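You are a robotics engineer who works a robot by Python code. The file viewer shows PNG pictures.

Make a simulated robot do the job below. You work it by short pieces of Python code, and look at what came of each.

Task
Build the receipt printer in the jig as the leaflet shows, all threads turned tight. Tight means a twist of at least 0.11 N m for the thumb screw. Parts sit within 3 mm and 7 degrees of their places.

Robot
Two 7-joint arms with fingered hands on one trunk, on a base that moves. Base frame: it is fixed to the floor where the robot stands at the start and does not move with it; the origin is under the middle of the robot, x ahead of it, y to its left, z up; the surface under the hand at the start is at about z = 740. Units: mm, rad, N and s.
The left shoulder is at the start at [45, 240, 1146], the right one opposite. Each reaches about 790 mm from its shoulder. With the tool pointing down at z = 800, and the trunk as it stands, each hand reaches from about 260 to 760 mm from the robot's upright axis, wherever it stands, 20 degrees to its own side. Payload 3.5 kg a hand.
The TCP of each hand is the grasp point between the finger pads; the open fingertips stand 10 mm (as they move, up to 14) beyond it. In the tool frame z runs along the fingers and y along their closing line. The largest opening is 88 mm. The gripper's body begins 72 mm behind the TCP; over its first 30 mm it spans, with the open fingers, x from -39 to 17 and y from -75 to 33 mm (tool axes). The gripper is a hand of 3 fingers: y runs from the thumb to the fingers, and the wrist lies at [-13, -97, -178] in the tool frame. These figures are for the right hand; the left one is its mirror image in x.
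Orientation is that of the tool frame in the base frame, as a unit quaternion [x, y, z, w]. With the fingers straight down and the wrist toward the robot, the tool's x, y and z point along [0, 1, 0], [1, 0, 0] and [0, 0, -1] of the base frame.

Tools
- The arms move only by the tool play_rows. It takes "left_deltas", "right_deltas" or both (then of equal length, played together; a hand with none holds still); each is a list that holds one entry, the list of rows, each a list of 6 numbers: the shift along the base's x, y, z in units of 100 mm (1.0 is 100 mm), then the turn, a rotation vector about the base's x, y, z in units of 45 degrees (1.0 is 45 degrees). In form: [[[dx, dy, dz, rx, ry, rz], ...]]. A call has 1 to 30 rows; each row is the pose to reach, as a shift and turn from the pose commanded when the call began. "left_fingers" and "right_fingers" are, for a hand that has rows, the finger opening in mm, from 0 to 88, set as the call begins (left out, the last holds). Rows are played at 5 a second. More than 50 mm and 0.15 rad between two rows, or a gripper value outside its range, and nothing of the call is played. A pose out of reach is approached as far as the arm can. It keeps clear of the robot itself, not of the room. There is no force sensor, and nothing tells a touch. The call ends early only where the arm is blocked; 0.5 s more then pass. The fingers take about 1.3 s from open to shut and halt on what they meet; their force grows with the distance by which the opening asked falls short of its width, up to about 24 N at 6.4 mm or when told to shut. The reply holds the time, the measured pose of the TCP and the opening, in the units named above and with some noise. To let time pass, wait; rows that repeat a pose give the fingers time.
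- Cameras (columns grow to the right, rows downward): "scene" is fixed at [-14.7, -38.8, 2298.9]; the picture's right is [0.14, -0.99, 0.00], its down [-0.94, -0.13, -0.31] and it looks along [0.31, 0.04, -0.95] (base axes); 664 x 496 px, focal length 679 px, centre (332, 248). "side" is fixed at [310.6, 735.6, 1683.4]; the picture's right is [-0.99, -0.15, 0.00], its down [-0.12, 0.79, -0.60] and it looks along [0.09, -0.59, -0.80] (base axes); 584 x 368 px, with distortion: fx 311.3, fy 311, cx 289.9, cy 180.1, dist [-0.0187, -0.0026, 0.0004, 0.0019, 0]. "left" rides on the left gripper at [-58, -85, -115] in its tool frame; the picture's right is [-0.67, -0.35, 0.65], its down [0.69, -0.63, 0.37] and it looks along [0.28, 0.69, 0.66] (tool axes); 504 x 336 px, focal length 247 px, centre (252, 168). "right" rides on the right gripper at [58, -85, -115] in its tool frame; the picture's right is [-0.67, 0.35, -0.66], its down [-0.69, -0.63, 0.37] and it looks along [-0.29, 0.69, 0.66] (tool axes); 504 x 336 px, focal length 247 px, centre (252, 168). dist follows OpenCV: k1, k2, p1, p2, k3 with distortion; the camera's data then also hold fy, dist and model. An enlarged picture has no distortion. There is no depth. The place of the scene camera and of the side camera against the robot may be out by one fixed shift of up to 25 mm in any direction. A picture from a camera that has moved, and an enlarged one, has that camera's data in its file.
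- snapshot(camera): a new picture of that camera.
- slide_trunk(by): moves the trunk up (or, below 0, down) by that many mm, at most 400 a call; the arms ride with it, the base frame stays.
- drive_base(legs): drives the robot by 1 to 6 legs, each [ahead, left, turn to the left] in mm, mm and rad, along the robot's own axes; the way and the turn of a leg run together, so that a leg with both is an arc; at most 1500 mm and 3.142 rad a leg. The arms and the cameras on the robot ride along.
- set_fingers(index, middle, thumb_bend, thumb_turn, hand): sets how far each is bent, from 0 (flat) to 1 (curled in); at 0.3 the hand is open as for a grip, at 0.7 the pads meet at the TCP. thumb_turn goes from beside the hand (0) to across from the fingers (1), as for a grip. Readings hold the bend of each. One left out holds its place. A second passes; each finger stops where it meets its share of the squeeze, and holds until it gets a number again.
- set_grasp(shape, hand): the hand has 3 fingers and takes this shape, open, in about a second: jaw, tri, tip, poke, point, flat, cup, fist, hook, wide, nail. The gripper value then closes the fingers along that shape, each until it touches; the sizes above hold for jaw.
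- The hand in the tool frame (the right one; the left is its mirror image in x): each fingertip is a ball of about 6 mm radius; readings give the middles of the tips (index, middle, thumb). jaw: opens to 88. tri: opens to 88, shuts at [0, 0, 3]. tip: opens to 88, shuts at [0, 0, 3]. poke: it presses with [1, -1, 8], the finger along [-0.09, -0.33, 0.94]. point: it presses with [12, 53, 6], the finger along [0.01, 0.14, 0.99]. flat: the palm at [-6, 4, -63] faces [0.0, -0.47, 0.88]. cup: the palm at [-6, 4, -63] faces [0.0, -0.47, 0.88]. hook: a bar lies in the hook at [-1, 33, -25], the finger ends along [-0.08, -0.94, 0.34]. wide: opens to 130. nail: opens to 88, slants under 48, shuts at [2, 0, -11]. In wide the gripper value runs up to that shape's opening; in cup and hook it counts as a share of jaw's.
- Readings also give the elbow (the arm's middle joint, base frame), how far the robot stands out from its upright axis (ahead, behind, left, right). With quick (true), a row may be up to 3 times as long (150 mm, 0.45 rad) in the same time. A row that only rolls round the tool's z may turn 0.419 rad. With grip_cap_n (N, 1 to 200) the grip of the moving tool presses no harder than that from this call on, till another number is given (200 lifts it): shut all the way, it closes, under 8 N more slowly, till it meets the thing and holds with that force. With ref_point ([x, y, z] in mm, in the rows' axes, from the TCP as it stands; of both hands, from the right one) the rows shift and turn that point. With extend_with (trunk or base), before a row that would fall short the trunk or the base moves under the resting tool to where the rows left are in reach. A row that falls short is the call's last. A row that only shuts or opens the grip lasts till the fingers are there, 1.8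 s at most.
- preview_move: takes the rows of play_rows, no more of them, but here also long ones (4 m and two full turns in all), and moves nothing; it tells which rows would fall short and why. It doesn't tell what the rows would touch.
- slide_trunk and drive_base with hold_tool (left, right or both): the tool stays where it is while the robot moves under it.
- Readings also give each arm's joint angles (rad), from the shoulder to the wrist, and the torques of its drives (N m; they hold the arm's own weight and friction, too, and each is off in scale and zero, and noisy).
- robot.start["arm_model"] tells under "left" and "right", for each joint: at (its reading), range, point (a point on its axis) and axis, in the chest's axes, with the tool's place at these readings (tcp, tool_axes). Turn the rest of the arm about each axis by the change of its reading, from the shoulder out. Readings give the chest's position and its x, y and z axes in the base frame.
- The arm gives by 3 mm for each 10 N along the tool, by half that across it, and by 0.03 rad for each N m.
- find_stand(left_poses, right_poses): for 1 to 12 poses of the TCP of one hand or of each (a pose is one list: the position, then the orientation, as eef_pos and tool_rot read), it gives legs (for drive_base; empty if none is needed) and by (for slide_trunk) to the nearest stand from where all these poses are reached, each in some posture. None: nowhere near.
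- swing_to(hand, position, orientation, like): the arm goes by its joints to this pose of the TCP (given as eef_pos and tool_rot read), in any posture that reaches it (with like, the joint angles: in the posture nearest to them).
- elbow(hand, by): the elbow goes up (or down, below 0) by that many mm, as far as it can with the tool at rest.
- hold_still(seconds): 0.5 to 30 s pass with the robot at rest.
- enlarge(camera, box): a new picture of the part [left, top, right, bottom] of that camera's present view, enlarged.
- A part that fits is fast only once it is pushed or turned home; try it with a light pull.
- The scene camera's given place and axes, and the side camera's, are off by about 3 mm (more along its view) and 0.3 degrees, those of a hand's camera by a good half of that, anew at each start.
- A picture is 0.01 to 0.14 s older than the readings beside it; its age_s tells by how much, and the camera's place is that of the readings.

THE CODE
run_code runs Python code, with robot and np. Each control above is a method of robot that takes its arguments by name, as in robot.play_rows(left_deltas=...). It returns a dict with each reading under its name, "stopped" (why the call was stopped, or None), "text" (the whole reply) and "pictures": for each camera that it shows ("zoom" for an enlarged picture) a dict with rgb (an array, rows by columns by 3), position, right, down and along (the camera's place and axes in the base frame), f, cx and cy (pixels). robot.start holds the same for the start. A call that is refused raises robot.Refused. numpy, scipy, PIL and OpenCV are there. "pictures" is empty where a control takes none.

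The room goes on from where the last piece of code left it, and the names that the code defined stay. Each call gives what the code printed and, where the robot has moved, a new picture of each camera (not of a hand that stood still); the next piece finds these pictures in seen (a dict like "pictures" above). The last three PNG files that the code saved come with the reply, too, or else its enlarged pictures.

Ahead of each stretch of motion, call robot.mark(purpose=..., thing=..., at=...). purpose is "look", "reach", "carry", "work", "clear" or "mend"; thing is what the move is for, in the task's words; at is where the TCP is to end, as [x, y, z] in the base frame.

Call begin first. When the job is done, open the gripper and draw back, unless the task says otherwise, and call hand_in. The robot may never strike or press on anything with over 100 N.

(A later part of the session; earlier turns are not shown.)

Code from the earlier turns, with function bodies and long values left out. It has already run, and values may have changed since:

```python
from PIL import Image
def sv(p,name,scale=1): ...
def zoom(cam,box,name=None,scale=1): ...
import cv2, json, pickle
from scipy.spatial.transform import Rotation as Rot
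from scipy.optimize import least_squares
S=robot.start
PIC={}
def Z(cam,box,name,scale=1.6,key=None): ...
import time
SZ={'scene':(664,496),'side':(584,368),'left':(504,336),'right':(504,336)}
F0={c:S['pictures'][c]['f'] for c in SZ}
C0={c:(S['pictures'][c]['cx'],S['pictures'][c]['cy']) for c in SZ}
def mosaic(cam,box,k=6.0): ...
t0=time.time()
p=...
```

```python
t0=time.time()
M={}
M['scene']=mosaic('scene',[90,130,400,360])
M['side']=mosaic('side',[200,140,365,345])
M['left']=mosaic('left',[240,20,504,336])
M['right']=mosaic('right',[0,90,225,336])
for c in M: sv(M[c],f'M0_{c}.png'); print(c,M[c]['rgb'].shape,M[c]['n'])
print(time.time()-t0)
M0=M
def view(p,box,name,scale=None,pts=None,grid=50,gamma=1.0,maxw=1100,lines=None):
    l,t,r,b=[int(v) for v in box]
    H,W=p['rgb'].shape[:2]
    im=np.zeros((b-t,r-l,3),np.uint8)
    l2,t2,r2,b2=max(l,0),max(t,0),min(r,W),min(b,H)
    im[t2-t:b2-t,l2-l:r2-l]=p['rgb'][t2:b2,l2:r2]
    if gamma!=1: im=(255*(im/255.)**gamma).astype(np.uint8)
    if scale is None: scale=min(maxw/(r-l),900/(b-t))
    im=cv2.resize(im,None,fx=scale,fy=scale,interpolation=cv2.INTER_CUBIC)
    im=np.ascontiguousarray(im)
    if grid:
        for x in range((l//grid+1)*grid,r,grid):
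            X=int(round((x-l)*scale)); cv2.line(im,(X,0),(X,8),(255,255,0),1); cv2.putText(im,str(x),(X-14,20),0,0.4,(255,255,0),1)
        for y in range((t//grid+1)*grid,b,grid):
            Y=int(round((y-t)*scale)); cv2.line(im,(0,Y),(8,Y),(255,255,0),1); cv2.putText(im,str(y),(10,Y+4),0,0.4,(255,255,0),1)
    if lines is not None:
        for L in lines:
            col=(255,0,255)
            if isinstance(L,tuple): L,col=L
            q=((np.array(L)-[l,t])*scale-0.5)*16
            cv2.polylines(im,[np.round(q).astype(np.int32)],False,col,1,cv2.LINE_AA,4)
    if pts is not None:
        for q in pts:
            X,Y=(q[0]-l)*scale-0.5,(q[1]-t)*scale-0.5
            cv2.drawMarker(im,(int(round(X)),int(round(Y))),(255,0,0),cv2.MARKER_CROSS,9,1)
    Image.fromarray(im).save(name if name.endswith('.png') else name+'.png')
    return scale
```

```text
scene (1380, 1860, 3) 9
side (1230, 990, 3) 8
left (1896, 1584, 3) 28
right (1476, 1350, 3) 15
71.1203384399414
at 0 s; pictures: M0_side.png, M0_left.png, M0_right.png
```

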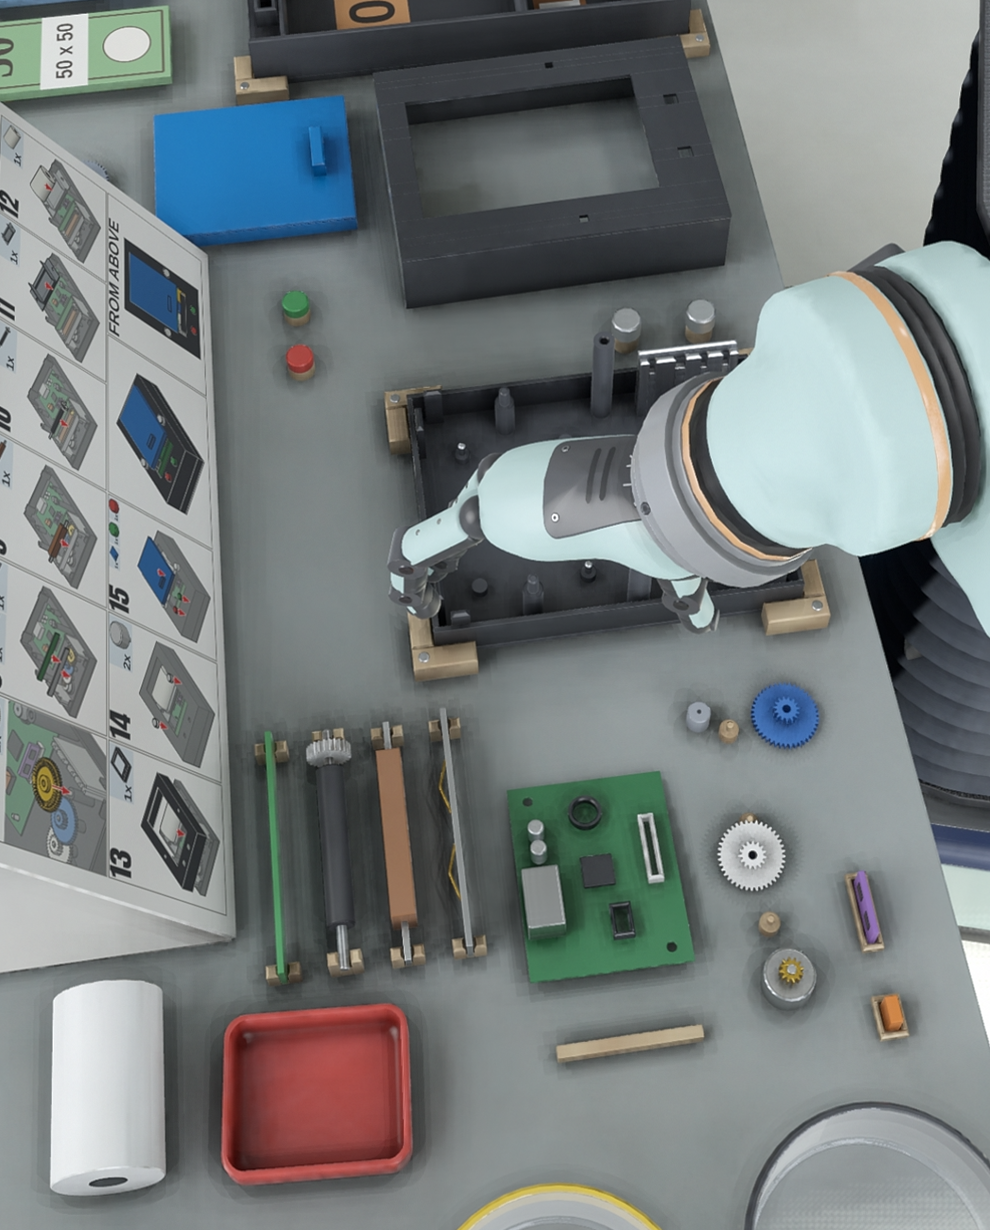

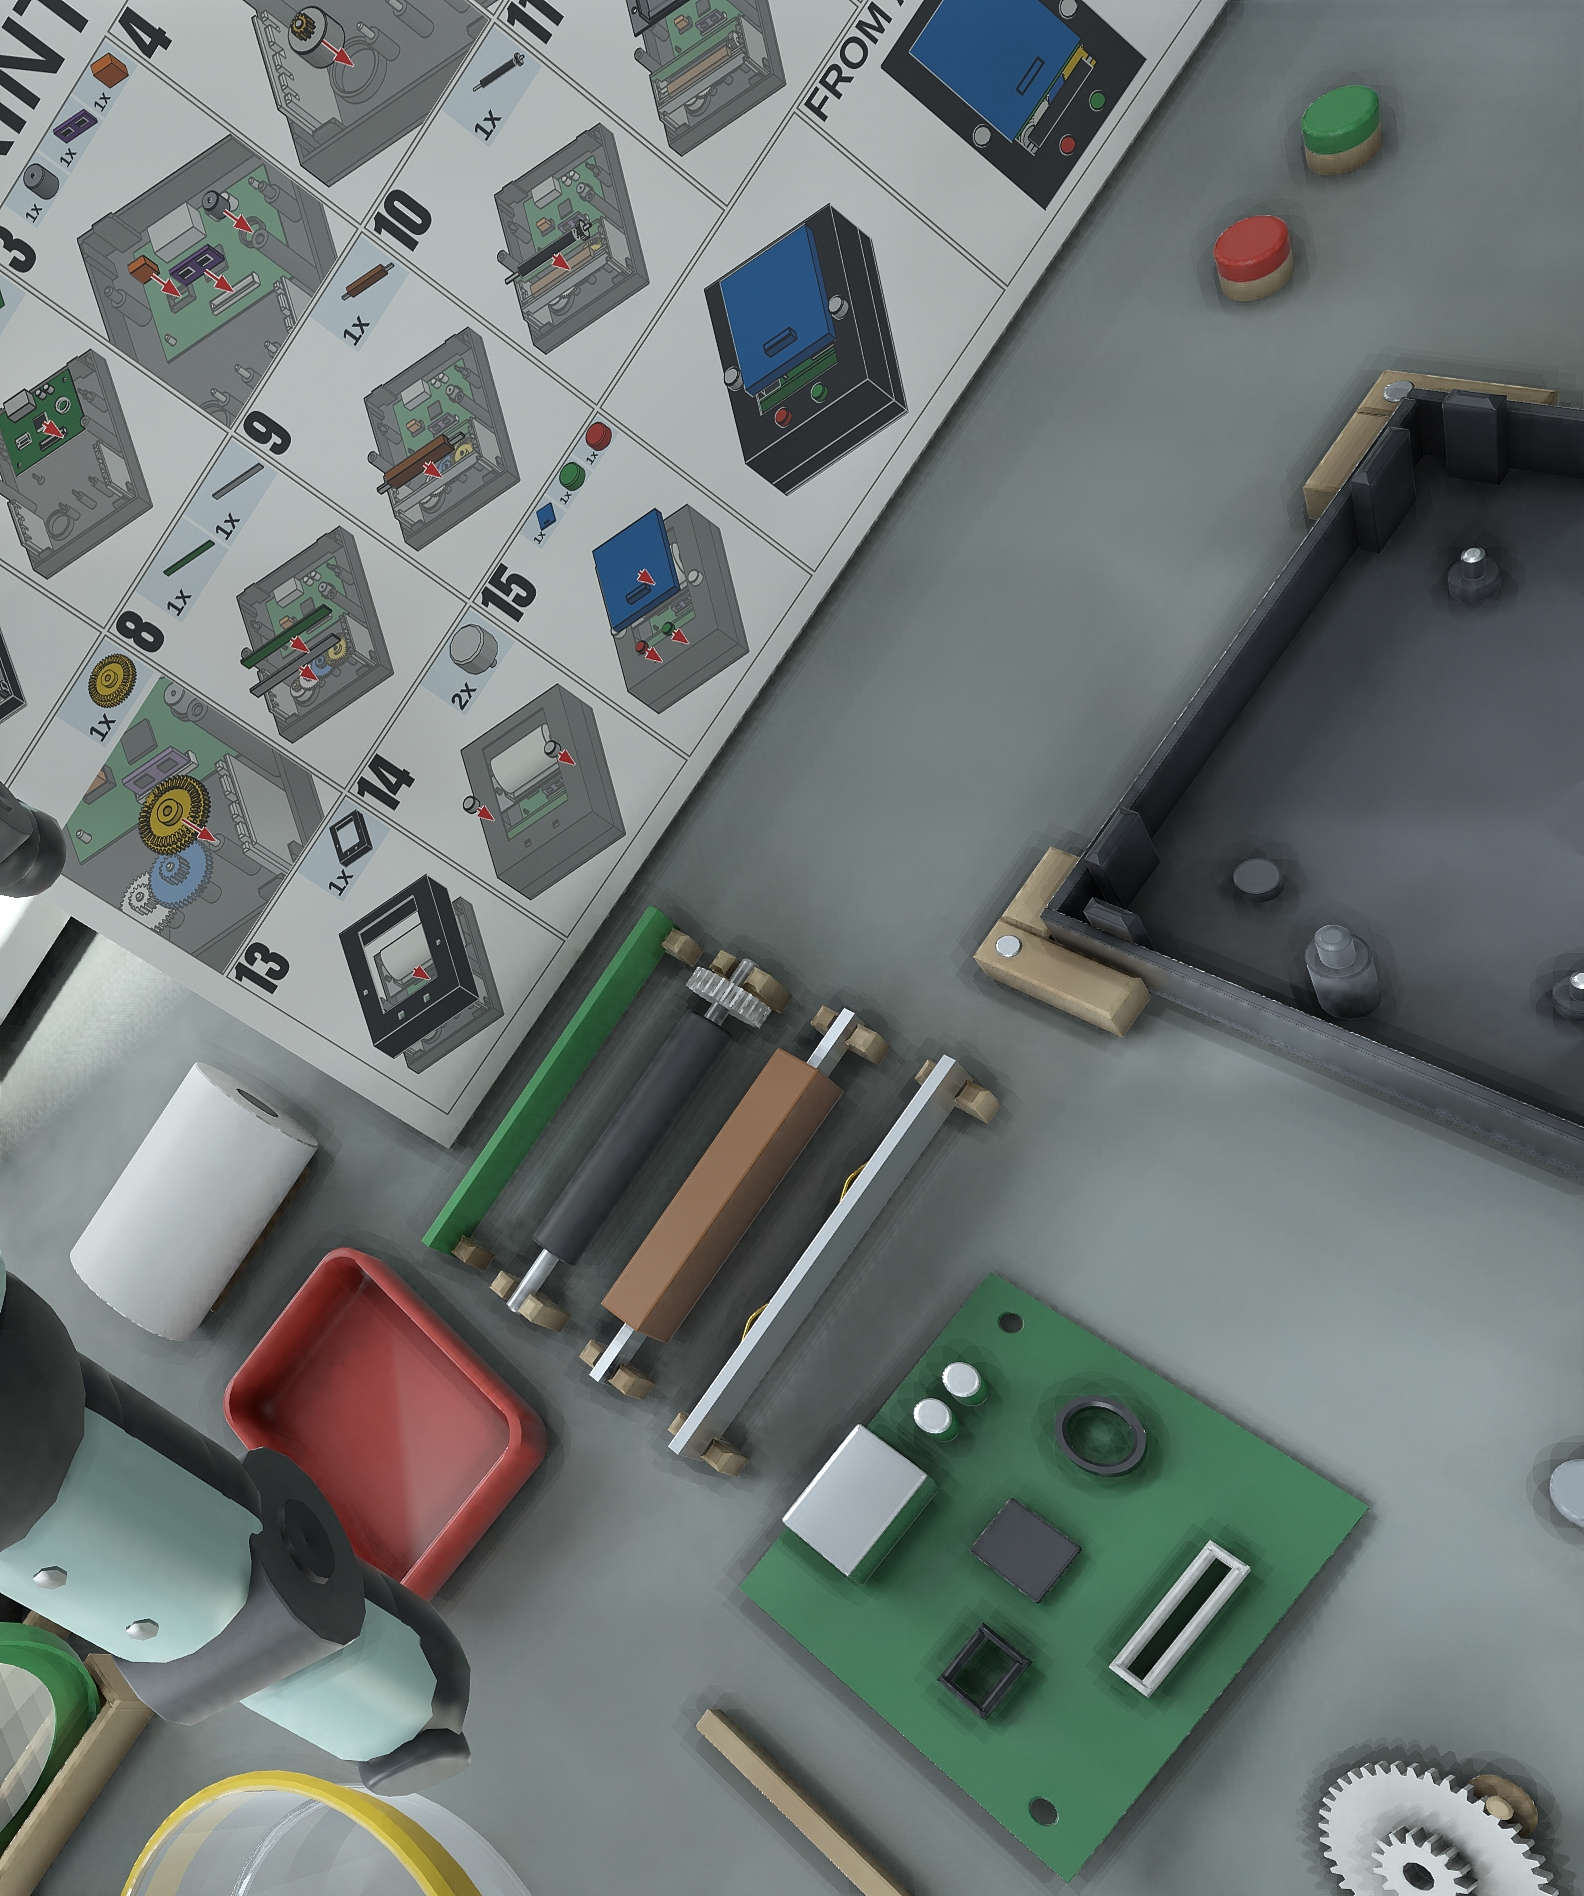

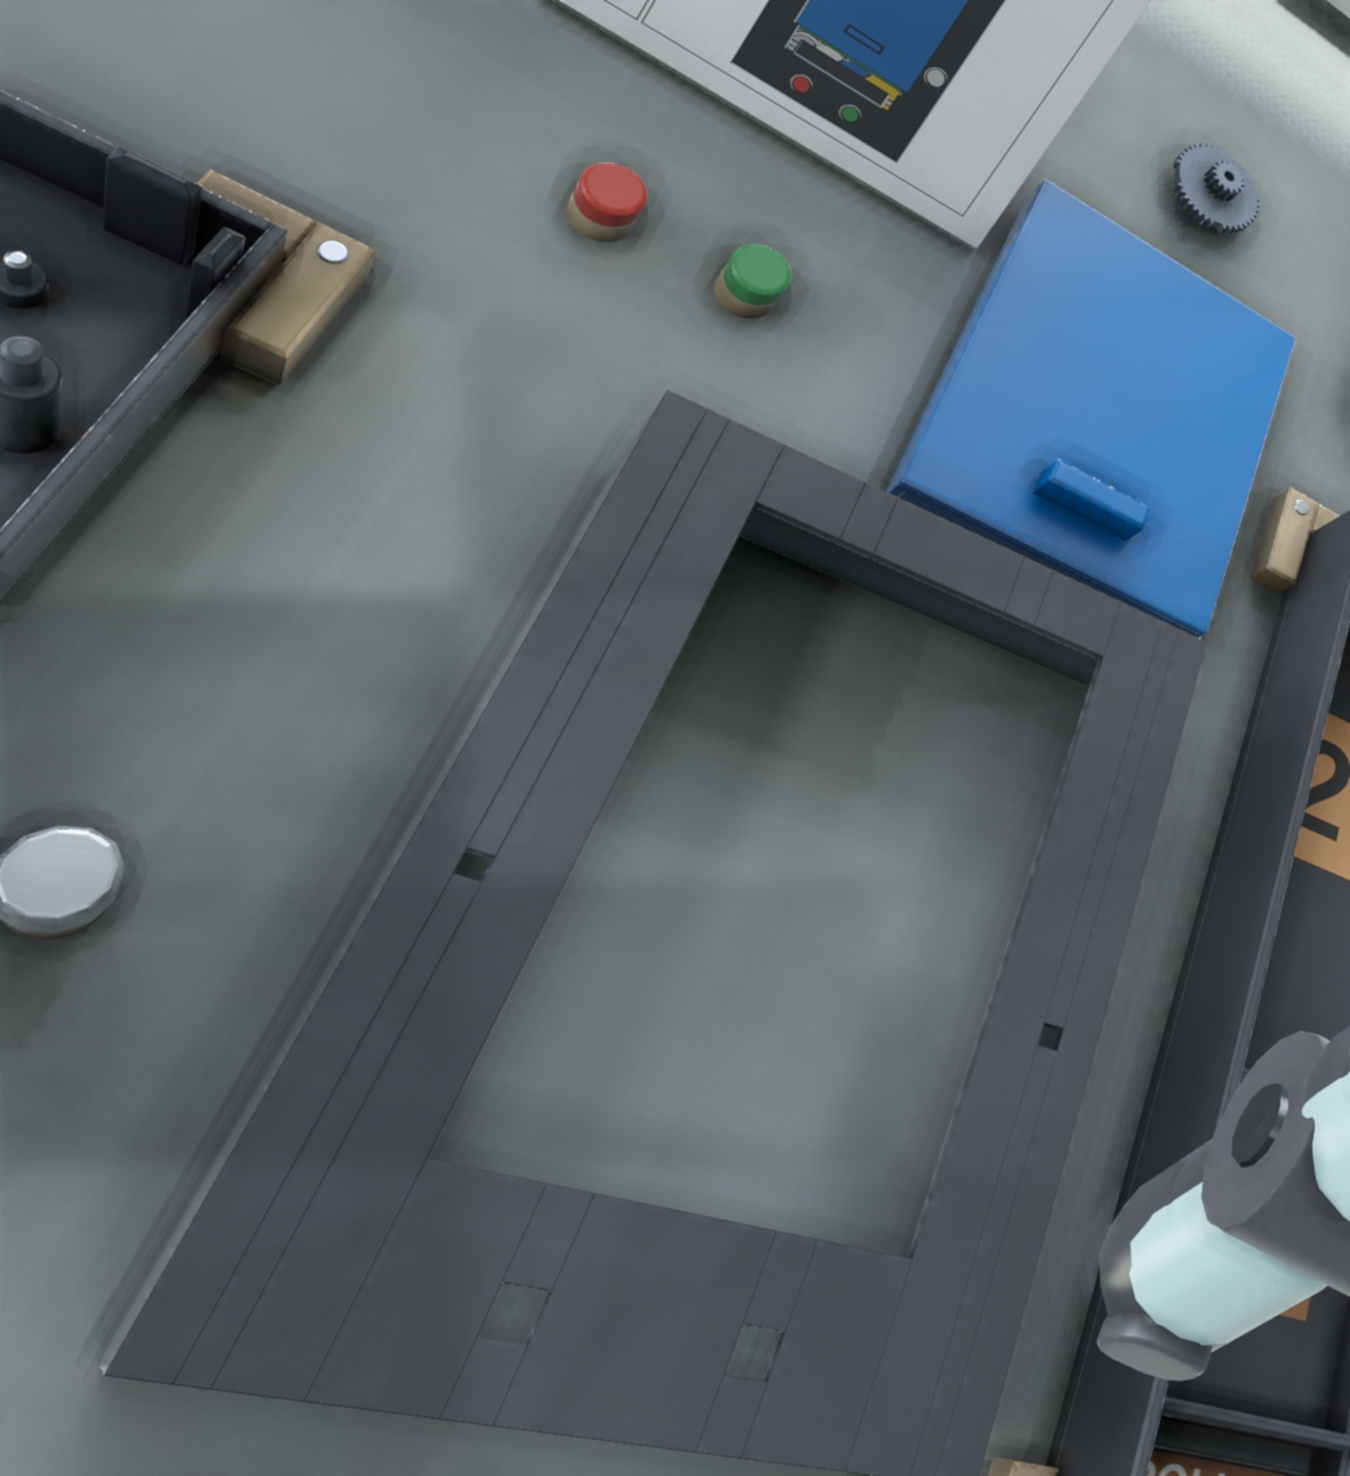

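```python
view(M0['scene'],[150,450,1350,1380],'a',scale=1,grid=100,gamma=0.8)
view(M0['scene'],[1000,100,1860,800],'b',scale=1,grid=100,gamma=0.8)
```

```text
at 0 s; pictures: a.png, b.png
```

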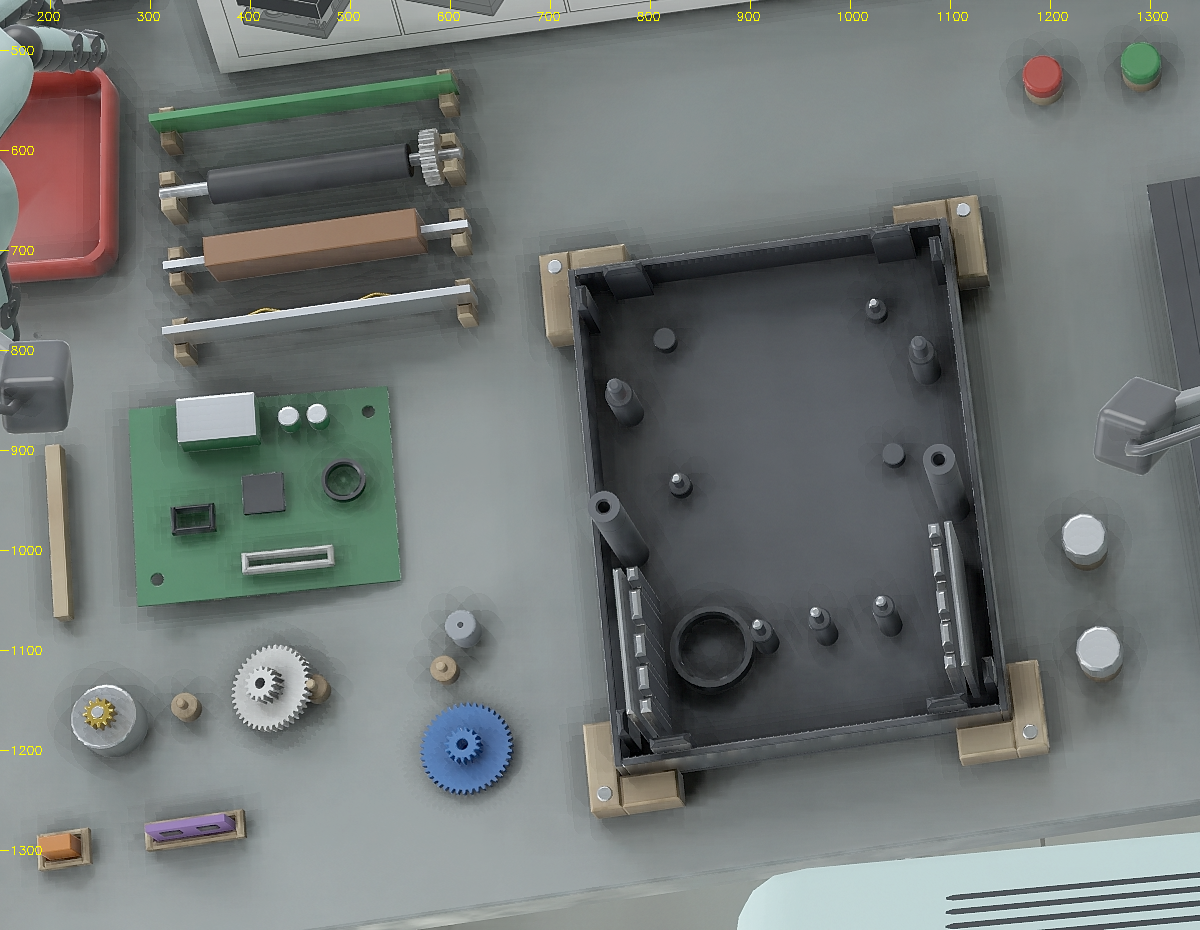

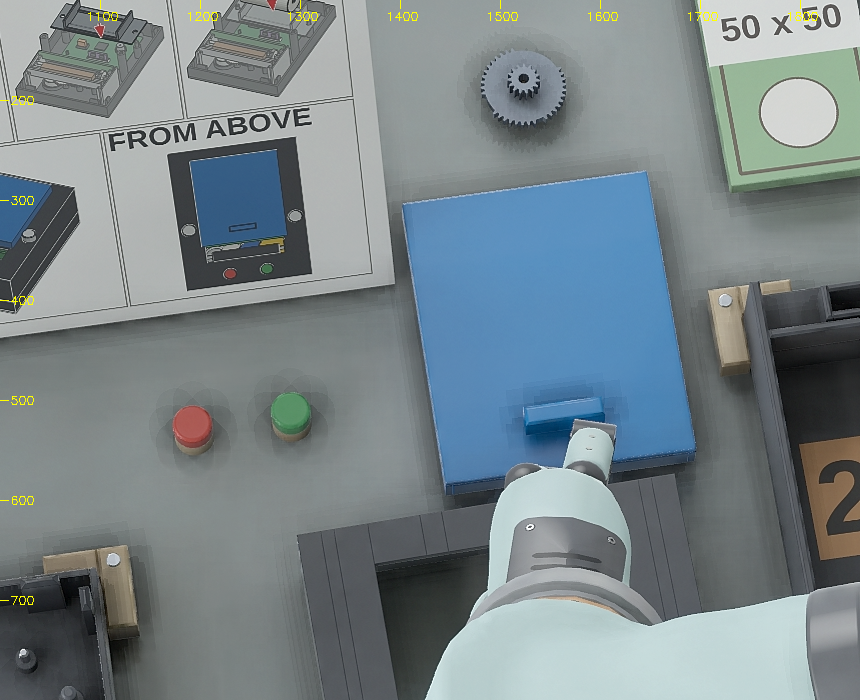

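```python
np.set_printoptions(precision=2,suppress=True,linewidth=170)
PIC={'sc0':M0['scene'],'sd0':M0['side'],'L0':M0['left'],'R0':M0['right']}
OBS={}
def add(pic,d):
    for k,v in d.items(): OBS.setdefault(k,{})[pic]=np.array(v,float)
add('sc0',dict(jFL=(705,716.5),jFR=(1113,660),jNL=(754,1243),jNR=(1180,1182),hFR=(518.5,861),hNL=(307,1029),cap1=(438,866),cap2=(467,863),red=(1193,524),green=(1291,511),pinFR=(1024,753),pinNL=(827,929),postR=(1088.5,909),drw=(1725.5,400),lidFL=(1402,303),lidFR=(1647,271),covFL=(1297,635),lfBR=(1394,385),lfBL=(374,522),wg=(410,1133),gg=(1523,178),lfr=(1230,373),lfg=(1266.5,368.5),bg=(612,1194),buz=(610.5,1075),mot=(247,1162),ts1=(1234,986),ts2=(1249,1098)))
add('sd0',dict(jFL=(424,657),jFR=(395,399),jNL=(818,607),hFR=(527.5,802),hNL=(672,947),cap1=(539,848),cap2=(536,828),red=(300,355),green=(295,301),pinFR=(461,446),pinNL=(588,564),postR=(604,340),drw=(243,86),lidFR=(155,115),covFL=(403,262),lfBR=(208,257),lfBL=(234,938),wg=(752.5,855),bg=(787,708),buz=(698,712),mot=(792,970),ts1=(626,321),ts2=(701,311)))
add('L0',dict(jFL=(1008.5,945),jFR=(1398,391),hFR=(1010.5,1322),hNL=(1043.5,1811),cap1=(932,1416),cap2=(961,1379),red=(1250,239),green=(1340,109),pinFR=(1473,554),lfBL=(451,1148),wg=(1418,1876),lfr=(1067.5,145),lfg=(1097.5,100.5)))
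add('R0',dict(jFR=(333,251),red=(612,188),green=(758,269),pinFR=(15,258),drw=(1301.5,507),lidFL=(1045,181),lidFR=(1294,339),covFL=(667,391),lfBR=(976,248),gg=(1229,176),lfr=(801,84),lfg=(850,113.5),ts1=(59,873)))
CAL={c:np.zeros(6) for c in SZ}   # dt (camera axes for hands, base for fixed), dr (camera axes)
PERR={}
def campose(p,cal=None,perr=None):
    c=p['cam']; cal=(cal or CAL)[c]
    R=np.stack([p['right'],p['down'],p['along']],1); u,_,vt=np.linalg.svd(R); R=u@vt
    t=np.array(p['position'],float)+(R@cal[:3] if c in('left','right') else cal[:3])
    R=R@Rot.from_rotvec(cal[3:]).as_matrix()
    e=perr if perr is not None else p.get('perr')
    if e is not None:
        t=t+e[:3]; R=Rot.from_rotvec(e[3:]).as_matrix()@R
    return R,t
def proj(p,X,pose=None):
    if isinstance(p,str): p=PIC[p]
    R,t=pose or campose(p); Y=(np.asarray(X,float)-t)@R
    return np.stack([Y[...,0]/Y[...,2]*p['f']+p['cx'],Y[...,1]/Y[...,2]*p['f']+p['cy']],-1)
def ray(p,uv):
    if isinstance(p,str): p=PIC[p]
    R,t=campose(p); d=R@np.array([(uv[0]-p['cx'])/p['f'],(uv[1]-p['cy'])/p['f'],1]); return t,d/np.linalg.norm(d)
def onz(p,uv,z):
    t,d=ray(p,uv); return t+d*(z-t[2])/d[2]
def tri(obs,verbose=False):
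    items=list(obs.items()) if isinstance(obs,dict) else obs
    A=np.zeros((3,3)); b=np.zeros(3)
    for k,uv in items:
        t,d=ray(k,uv); P=np.eye(3)-np.outer(d,d); A+=P; b+=P@t
    X=np.linalg.solve(A,b)
    f=lambda X: np.concatenate([proj(k,X)-np.array(uv) for k,uv in items])
    X=least_squares(f,X).x
    if verbose: print(X,'res',f(X).round(1))
    return X
PT={}
def ba(sig_p=0.25,sig_r=0.0006,quiet=False,extra=None):
    names=[k for k in OBS if len(OBS[k])>=2]
    hp=[k for k in PIC if PIC[k]['cam'] in('left','right') and any(k in OBS[n] for n in names)]
    cams=list(SZ)
    x0=np.concatenate([CAL[c] for c in cams]+[PIC[k].get('perr',np.zeros(6)) for k in hp]+[tri(OBS[n]) for n in names])
    nc=24+6*len(hp)
    byp={k:[(i,OBS[n][k]) for i,n in enumerate(names) if k in OBS[n]] for k in PIC}
    byp={k:(np.array([a for a,b in v]),np.array([b for a,b in v])) for k,v in byp.items() if v}
    def f(x,det=False):
        cal={c:x[6*i:6*i+6] for i,c in enumerate(cams)}
        pe={k:x[24+6*i:30+6*i] for i,k in enumerate(hp)}
        P=x[nc:].reshape(-1,3); r=[]; D={}
        for k,(ii,uv) in byp.items():
            p=PIC[k]; pose=campose(p,cal,pe.get(k,np.zeros(6)))
            e=proj(p,P[ii],pose)-uv; D[k]=(ii,e)
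            dist=np.linalg.norm(P[ii]-pose[1],axis=1)
            s=np.sqrt(0.8**2+(0.15*p['f']/dist)**2)
            r.append((e/s[:,None]).ravel())
        if det: return D
        r+= [(cal['scene'][:3]-cal['side'][:3])/5,(cal['scene'][:3]+cal['side'][:3])/2/20,cal['scene'][3:]/0.005,cal['side'][3:]/0.005]
        for c in('left','right'): r+=[cal[c][:3]/1.5,cal[c][3:]/0.003]
        for k in hp:
            w=PIC[k].get('loose',1)
            r+=[pe[k][:3]/sig_p/w,pe[k][3:]/sig_r/w]
        if extra: r.append(extra(dict(zip(names,P)),cal))
        return np.concatenate(r)
    s=least_squares(f,x0,loss='soft_l1',f_scale=2,x_scale='jac'); x=s.x
    for i,c in enumerate(cams): CAL[c]=x[6*i:6*i+6].copy()
    for i,k in enumerate(hp): PIC[k]['perr']=x[24+6*i:30+6*i].copy()
    for n,P in zip(names,x[nc:].reshape(-1,3)): PT[n]=P
    D=f(x,True)
    if not quiet:
        cov=np.linalg.inv(s.jac.T@s.jac); sd=np.sqrt(np.diag(cov))
        for i,c in enumerate(cams): print(c,CAL[c][:3],np.degrees(CAL[c][3:]),'sd',sd[6*i:6*i+3])
        print('pt sd',sd[nc:nc+3])
        for k,(ii,e) in D.items():
            en=np.linalg.norm(e,axis=1); print(k,'rms',np.sqrt((en**2).mean()).round(2),[(names[i],round(v,1)) for i,v in zip(ii,en) if v>3], PIC[k].get('perr',np.zeros(6))[:3])
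ba()
for n in PT: print(n,PT[n])
r=robot.snapshot(camera='left'); print(r['text'], r['pictures']['left']['position'])
```

```text
scene [14.21  1.76 -2.94] [-0.04 -0.02 -0.15] sd [4.3  3.73 6.25]
side [14.19  1.12 -3.86] [0.25 0.13 0.05] sd [3.57 3.03 4.18]
left [0.39 0.22 0.82] [-0.2  -0.15  0.08] sd [1.3  1.3  1.22]
right [ 0.53 -0.01 -0.82] [-0.01  0.1   0.08] sd [1.32 1.29 1.23]
pt sd [1.61 1.52 2.47]
sc0 rms 0.6 [] [0. 0. 0.]
sd0 rms 0.78 [] [0. 0. 0.]
L0 rms 0.36 [] [ 0.01  0.   -0.02]
R0 rms 0.81 [] [-0.01 -0.    0.02]
jFL [447.59 327.22 757.47]
jFR [494.54 170.85 757.23]
jNL [243.28 266.6  757.44]
hFR [381.99 391.52 743.47]
hNL [301.43 455.41 753.2 ]
cap1 [372.14 418.7  756.94]
cap2 [375.38 408.2  755.05]
red [556.07 149.41 757.05]
green [567.29 111.19 757.24]
pinFR [449.78 198.93 761.35]
pinNL [368.36 261.9  761.06]
postR [375.54 154.78 821.05]
drw [642.45 -56.81 753.6 ]
lidFL [663.62  79.34 758.2 ]
lidFR [691.27 -17.6  760.06]
covFL [503.65  97.   791.65]
lfBR [632.41  78.56 746.55]
lfBL [513.78 480.53 743.25]
wg [266.66 406.14 756.15]
gg [725.22  38.41 760.99]
lfr [621.38 144.2  761.07]
lfg [625.6  129.78 761.3 ]
bg [254.95 324.96 753.2 ]
buz [300.5  334.83 754.51]
mot [244.56 461.74 767.3 ]
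ts1 [367.89 100.98 764.5 ]
ts2 [324.42  88.23 766.43]
taken [ 278.1  368.7 1168.9]
at 0 s; pictures: none, as the robot has not moved
```

```python
PIC['sc0b']=mosaic('scene',[495,85,606,175])
PIC['sd0b']=mosaic('side',[185,50,283,115])
view(PIC['sc0b'],[0,0,666,540],'a',scale=1.7,grid=50,gamma=0.8)
view(PIC['sd0b'],[40,60,400,360],'b',scale=3,grid=50,gamma=0.8)
```

```text
at 0 s; pictures: a.png, b.png
```

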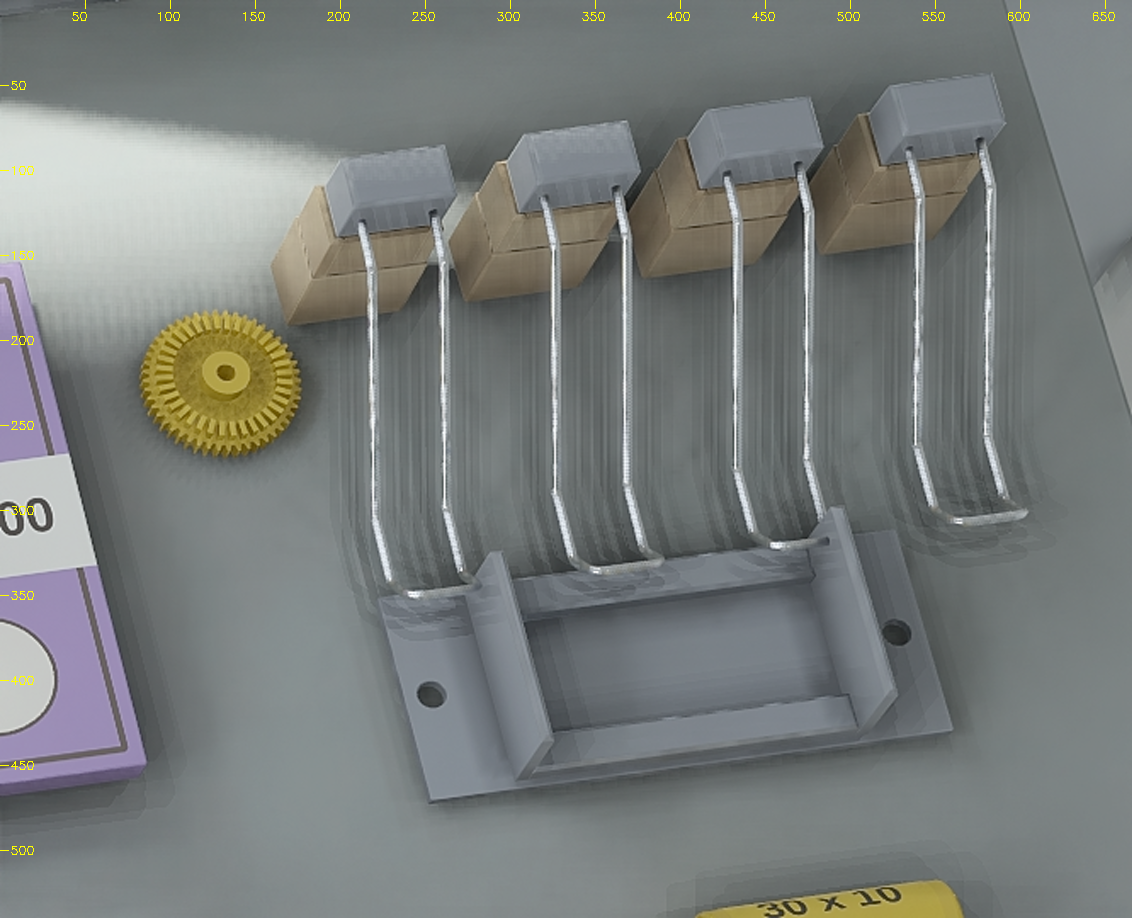

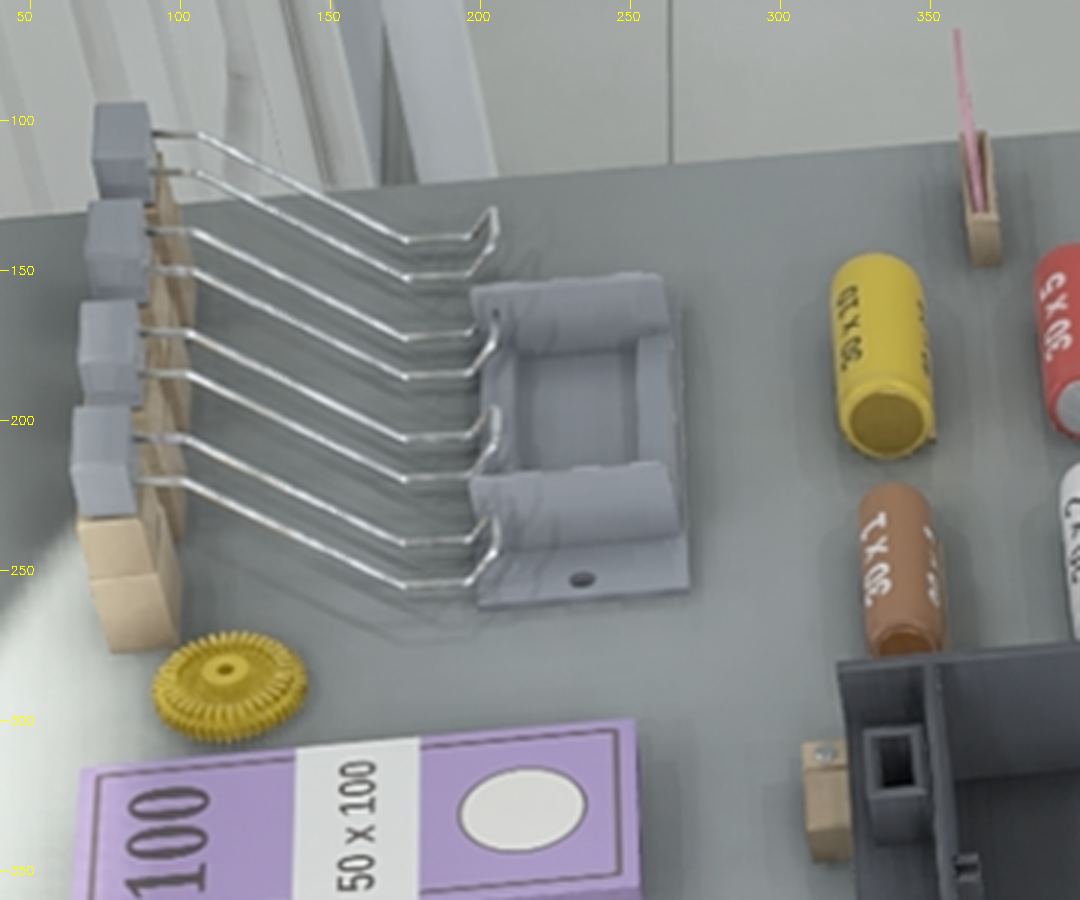

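```python
add('sc0b',dict(yg=(226/1.7,373/1.7),crL=(431/1.7,694/1.7),crNL=(430/1.7,801/1.7),drw2=(0,0)))
del OBS['drw2']
add('sd0b',dict(yg=(40+226/3,60+670/3),crL=(40+582/3,60+579/3),crNL=(40+689/3,60+587/3)))
ba(quiet=True)
for n in ('yg','crL','crNL'): print(n,PT[n],tri(OBS[n],True))
print('crR',onz('sc0b',(897/1.7,632/1.7),PT['crL'][2]))
# jig frame
def setjig():
    global JO,JU,JV,JA
    u=PT['jFR']-PT['jFL']; v=PT['jFL']-PT['jNL']
    a=(np.arctan2(v[1],v[0])*213+(np.arctan2(u[1],u[0])+np.pi/2)*163)/376
    JA=a; JV=np.array([np.cos(a),np.sin(a),0]); JU=np.array([np.sin(a),-np.cos(a),0])
    JO=(PT['jFR']+PT['jNL'])/2; JO[2]=0
setjig()
def toJ(X): X=np.asarray(X,float); d=X-JO; return np.stack([d@JU,d@JV,X[...,2]],-1)
def fromJ(u,v=None,z=None):
    if v is None: u=np.asarray(u,float); u,v,z=u[...,0],u[...,1],u[...,2]
    return JO+np.multiply.outer(u,JU)+np.multiply.outer(v,JV)+np.multiply.outer(z,[0,0,1.])
print(JO,np.degrees(JA))
for n in PT: print(n,toJ(PT[n]))
def Rdown(yaw,tilt=0,roll=0):
    # tool y (thumb->fingers) points at heading yaw; tilt about tool x, roll about tool y
    R=Rot.from_euler('z',yaw).as_matrix()@np.array([[0,1,0],[1,0,0],[0,0,-1.]])
    return R@Rot.from_euler('xy',[tilt,roll]).as_matrix()
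def quat(R): return Rot.from_matrix(R).as_quat().tolist()
for nm,P in (('yg',PT['yg']),('cr',PT['crL']+JU*40)):
  for yaw in (JA,JA-np.pi/2,-0.4):
    r=robot.find_stand(right_poses=[list(P+[0,0,0])+quat(Rdown(yaw))]); print(nm,yaw,r['text'])
```

```text
[ 900.24 -383.65  750.3 ] res [ 0.  -0.1  0.1  0.1]
yg [ 900.25 -383.65  750.3 ] [ 900.24 -383.65  750.3 ]
[ 821.36 -440.16  745.82] res [ 0.  -0.   0.1  0. ]
crL [ 821.36 -440.16  745.82] [ 821.36 -440.16  745.82]
[ 792.43 -441.49  745.57] res [ 0.  -0.   0.1  0. ]
crNL [ 792.43 -441.49  745.57] [ 792.43 -441.49  745.57]
crR [ 855.02 -553.47  745.82]
[368.93 218.76   0.  ] 16.614333181717257
jFL [-81.53 106.49 757.18]
jFR [ 81.84 106.8  756.95]
jNL [ -81.84 -106.8   757.2 ]
hFR [-161.94   61.97  743.13]
hNL [-246.25    2.98  752.86]
cap1 [-190.82   60.3   756.62]
cap2 [-179.83   60.4   754.73]
red [120.   159.68 756.75]
green [159.87 159.52 756.93]
pinFR [ 42.11  71.9  761.08]
pinNL [-41.55  11.82 760.8 ]
postR [ 63.2  -11.94 820.9 ]
drw [342.5  183.58 753.19]
lidFL [217.98 242.85 757.79]
lidFR [318.85 241.61 759.68]
covFL [155.27  94.41 791.38]
lfBR [209.79 212.63 746.21]
lfBL [-209.61  213.86  742.86]
wg [-208.94  -44.46  755.84]
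gg [274.87 290.24 760.57]
lfr [143.68 220.84 760.75]
lfg [158.72 220.76 760.97]
bg [-134.45  -78.92  752.93]
buz [-130.89  -32.41  754.23]
mot [-268.6   -49.76  767.  ]
ts1 [112.61 -34.64 764.24]
ts2 [112.41 -79.98 766.17]
yg [729.19 336.89 750.3 ]
crL [760.78 245.14 745.82]
crNL [753.78 217.03 745.57]
yg 0.2899748170443115 legs: [[150.0, -75.0, 0.0], [0.0, 0.0, 0.262]]
by: -200.0
yg -1.280821509750585 legs: [[150.0, -75.0, 0.0], [0.0, 0.0, 0.262]]
by: -200.0
yg -0.4 legs: [[150.0, -75.0, 0.0], [0.0, 0.0, 0.262]]
by: -200.0
cr 0.2899748170443115 legs: [[150.0, -150.0, 0.0], [0.0, 0.0, 0.262]]
by: -100.0
cr -1.280821509750585 legs: [[150.0, -75.0, 0.0], [0.0, 0.0, 0.262]]
by: -200.0
cr -0.4 legs: [[150.0, -75.0, 0.0], [0.0, 0.0, 0.262]]
by: -100.0
at 0 s; pictures: scene, side
```

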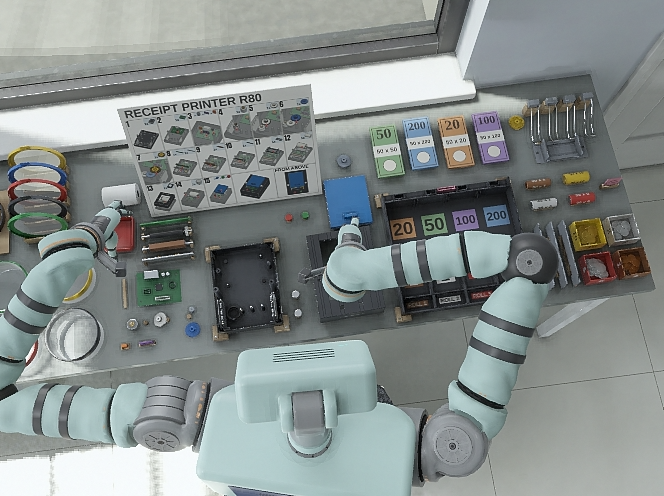

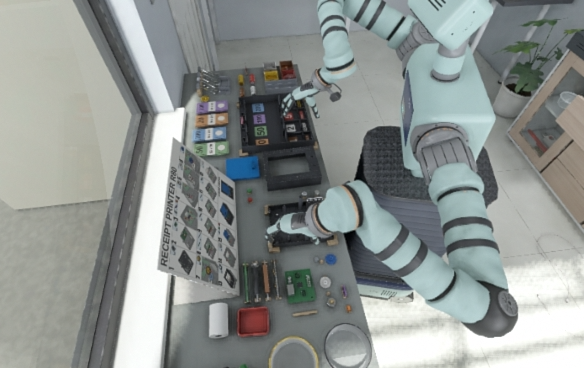

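```python
p=mosaic('left',[150,100,330,330],k=3); view(p,[0,0,540,690],'a',scale=1.2,grid=0,gamma=0.8)
p=mosaic('left',[180,110,264,190]); view(p,[0,0,504,480],'b',scale=1.5,grid=0,gamma=0.7)
p=mosaic('side',[270,70,345,130]); view(p,[0,0,450,360],'c',scale=2,grid=0,gamma=0.8)
```

```text
at 0 s; pictures: a.png, b.png, c.png
```

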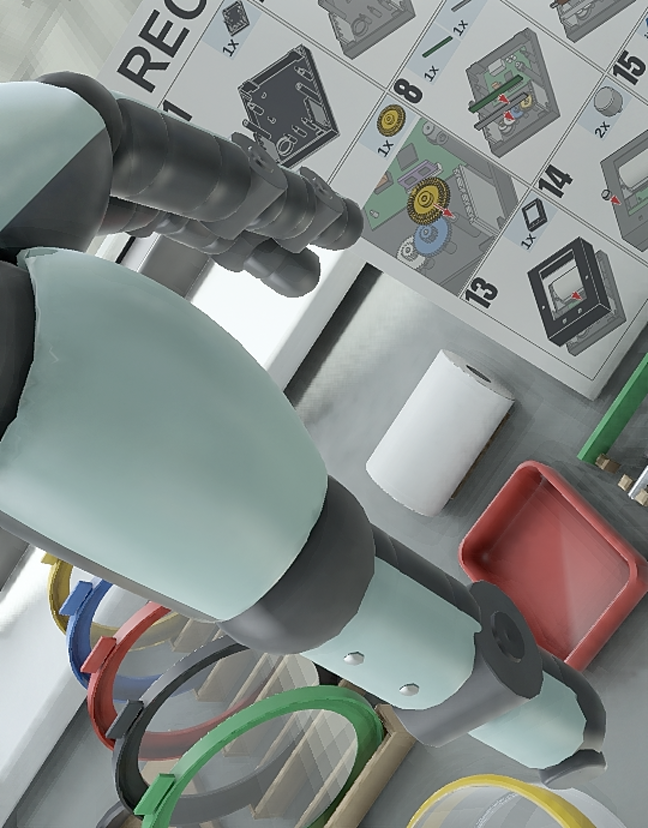

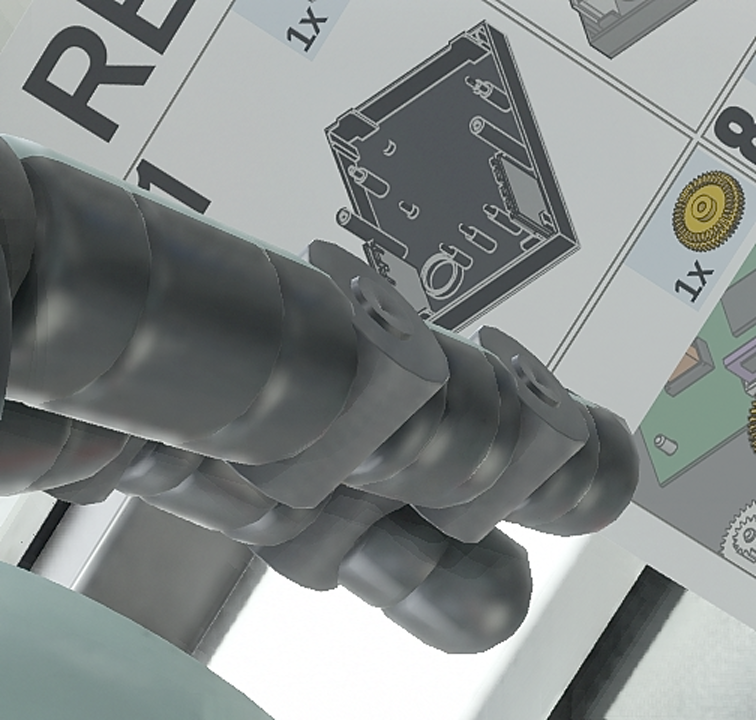

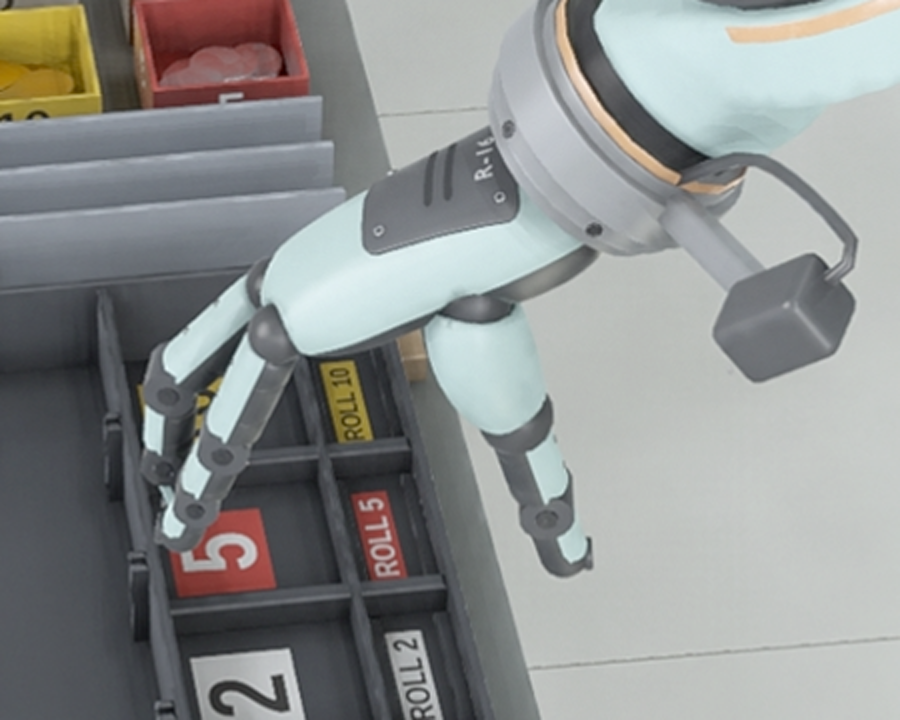

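```python
view(PIC['sc0'],[730,880,1200,1240],'a',scale=2.4,grid=20,gamma=0.65)
view(PIC['sd0'],[400,290,760,470],'b',scale=3,grid=20,gamma=0.65)
view(PIC['sd0'],[230,690,520,1000],'c',scale=3,grid=20,gamma=0.8)
```

```text
at 0 s; pictures: a.png, b.png, c.png
```

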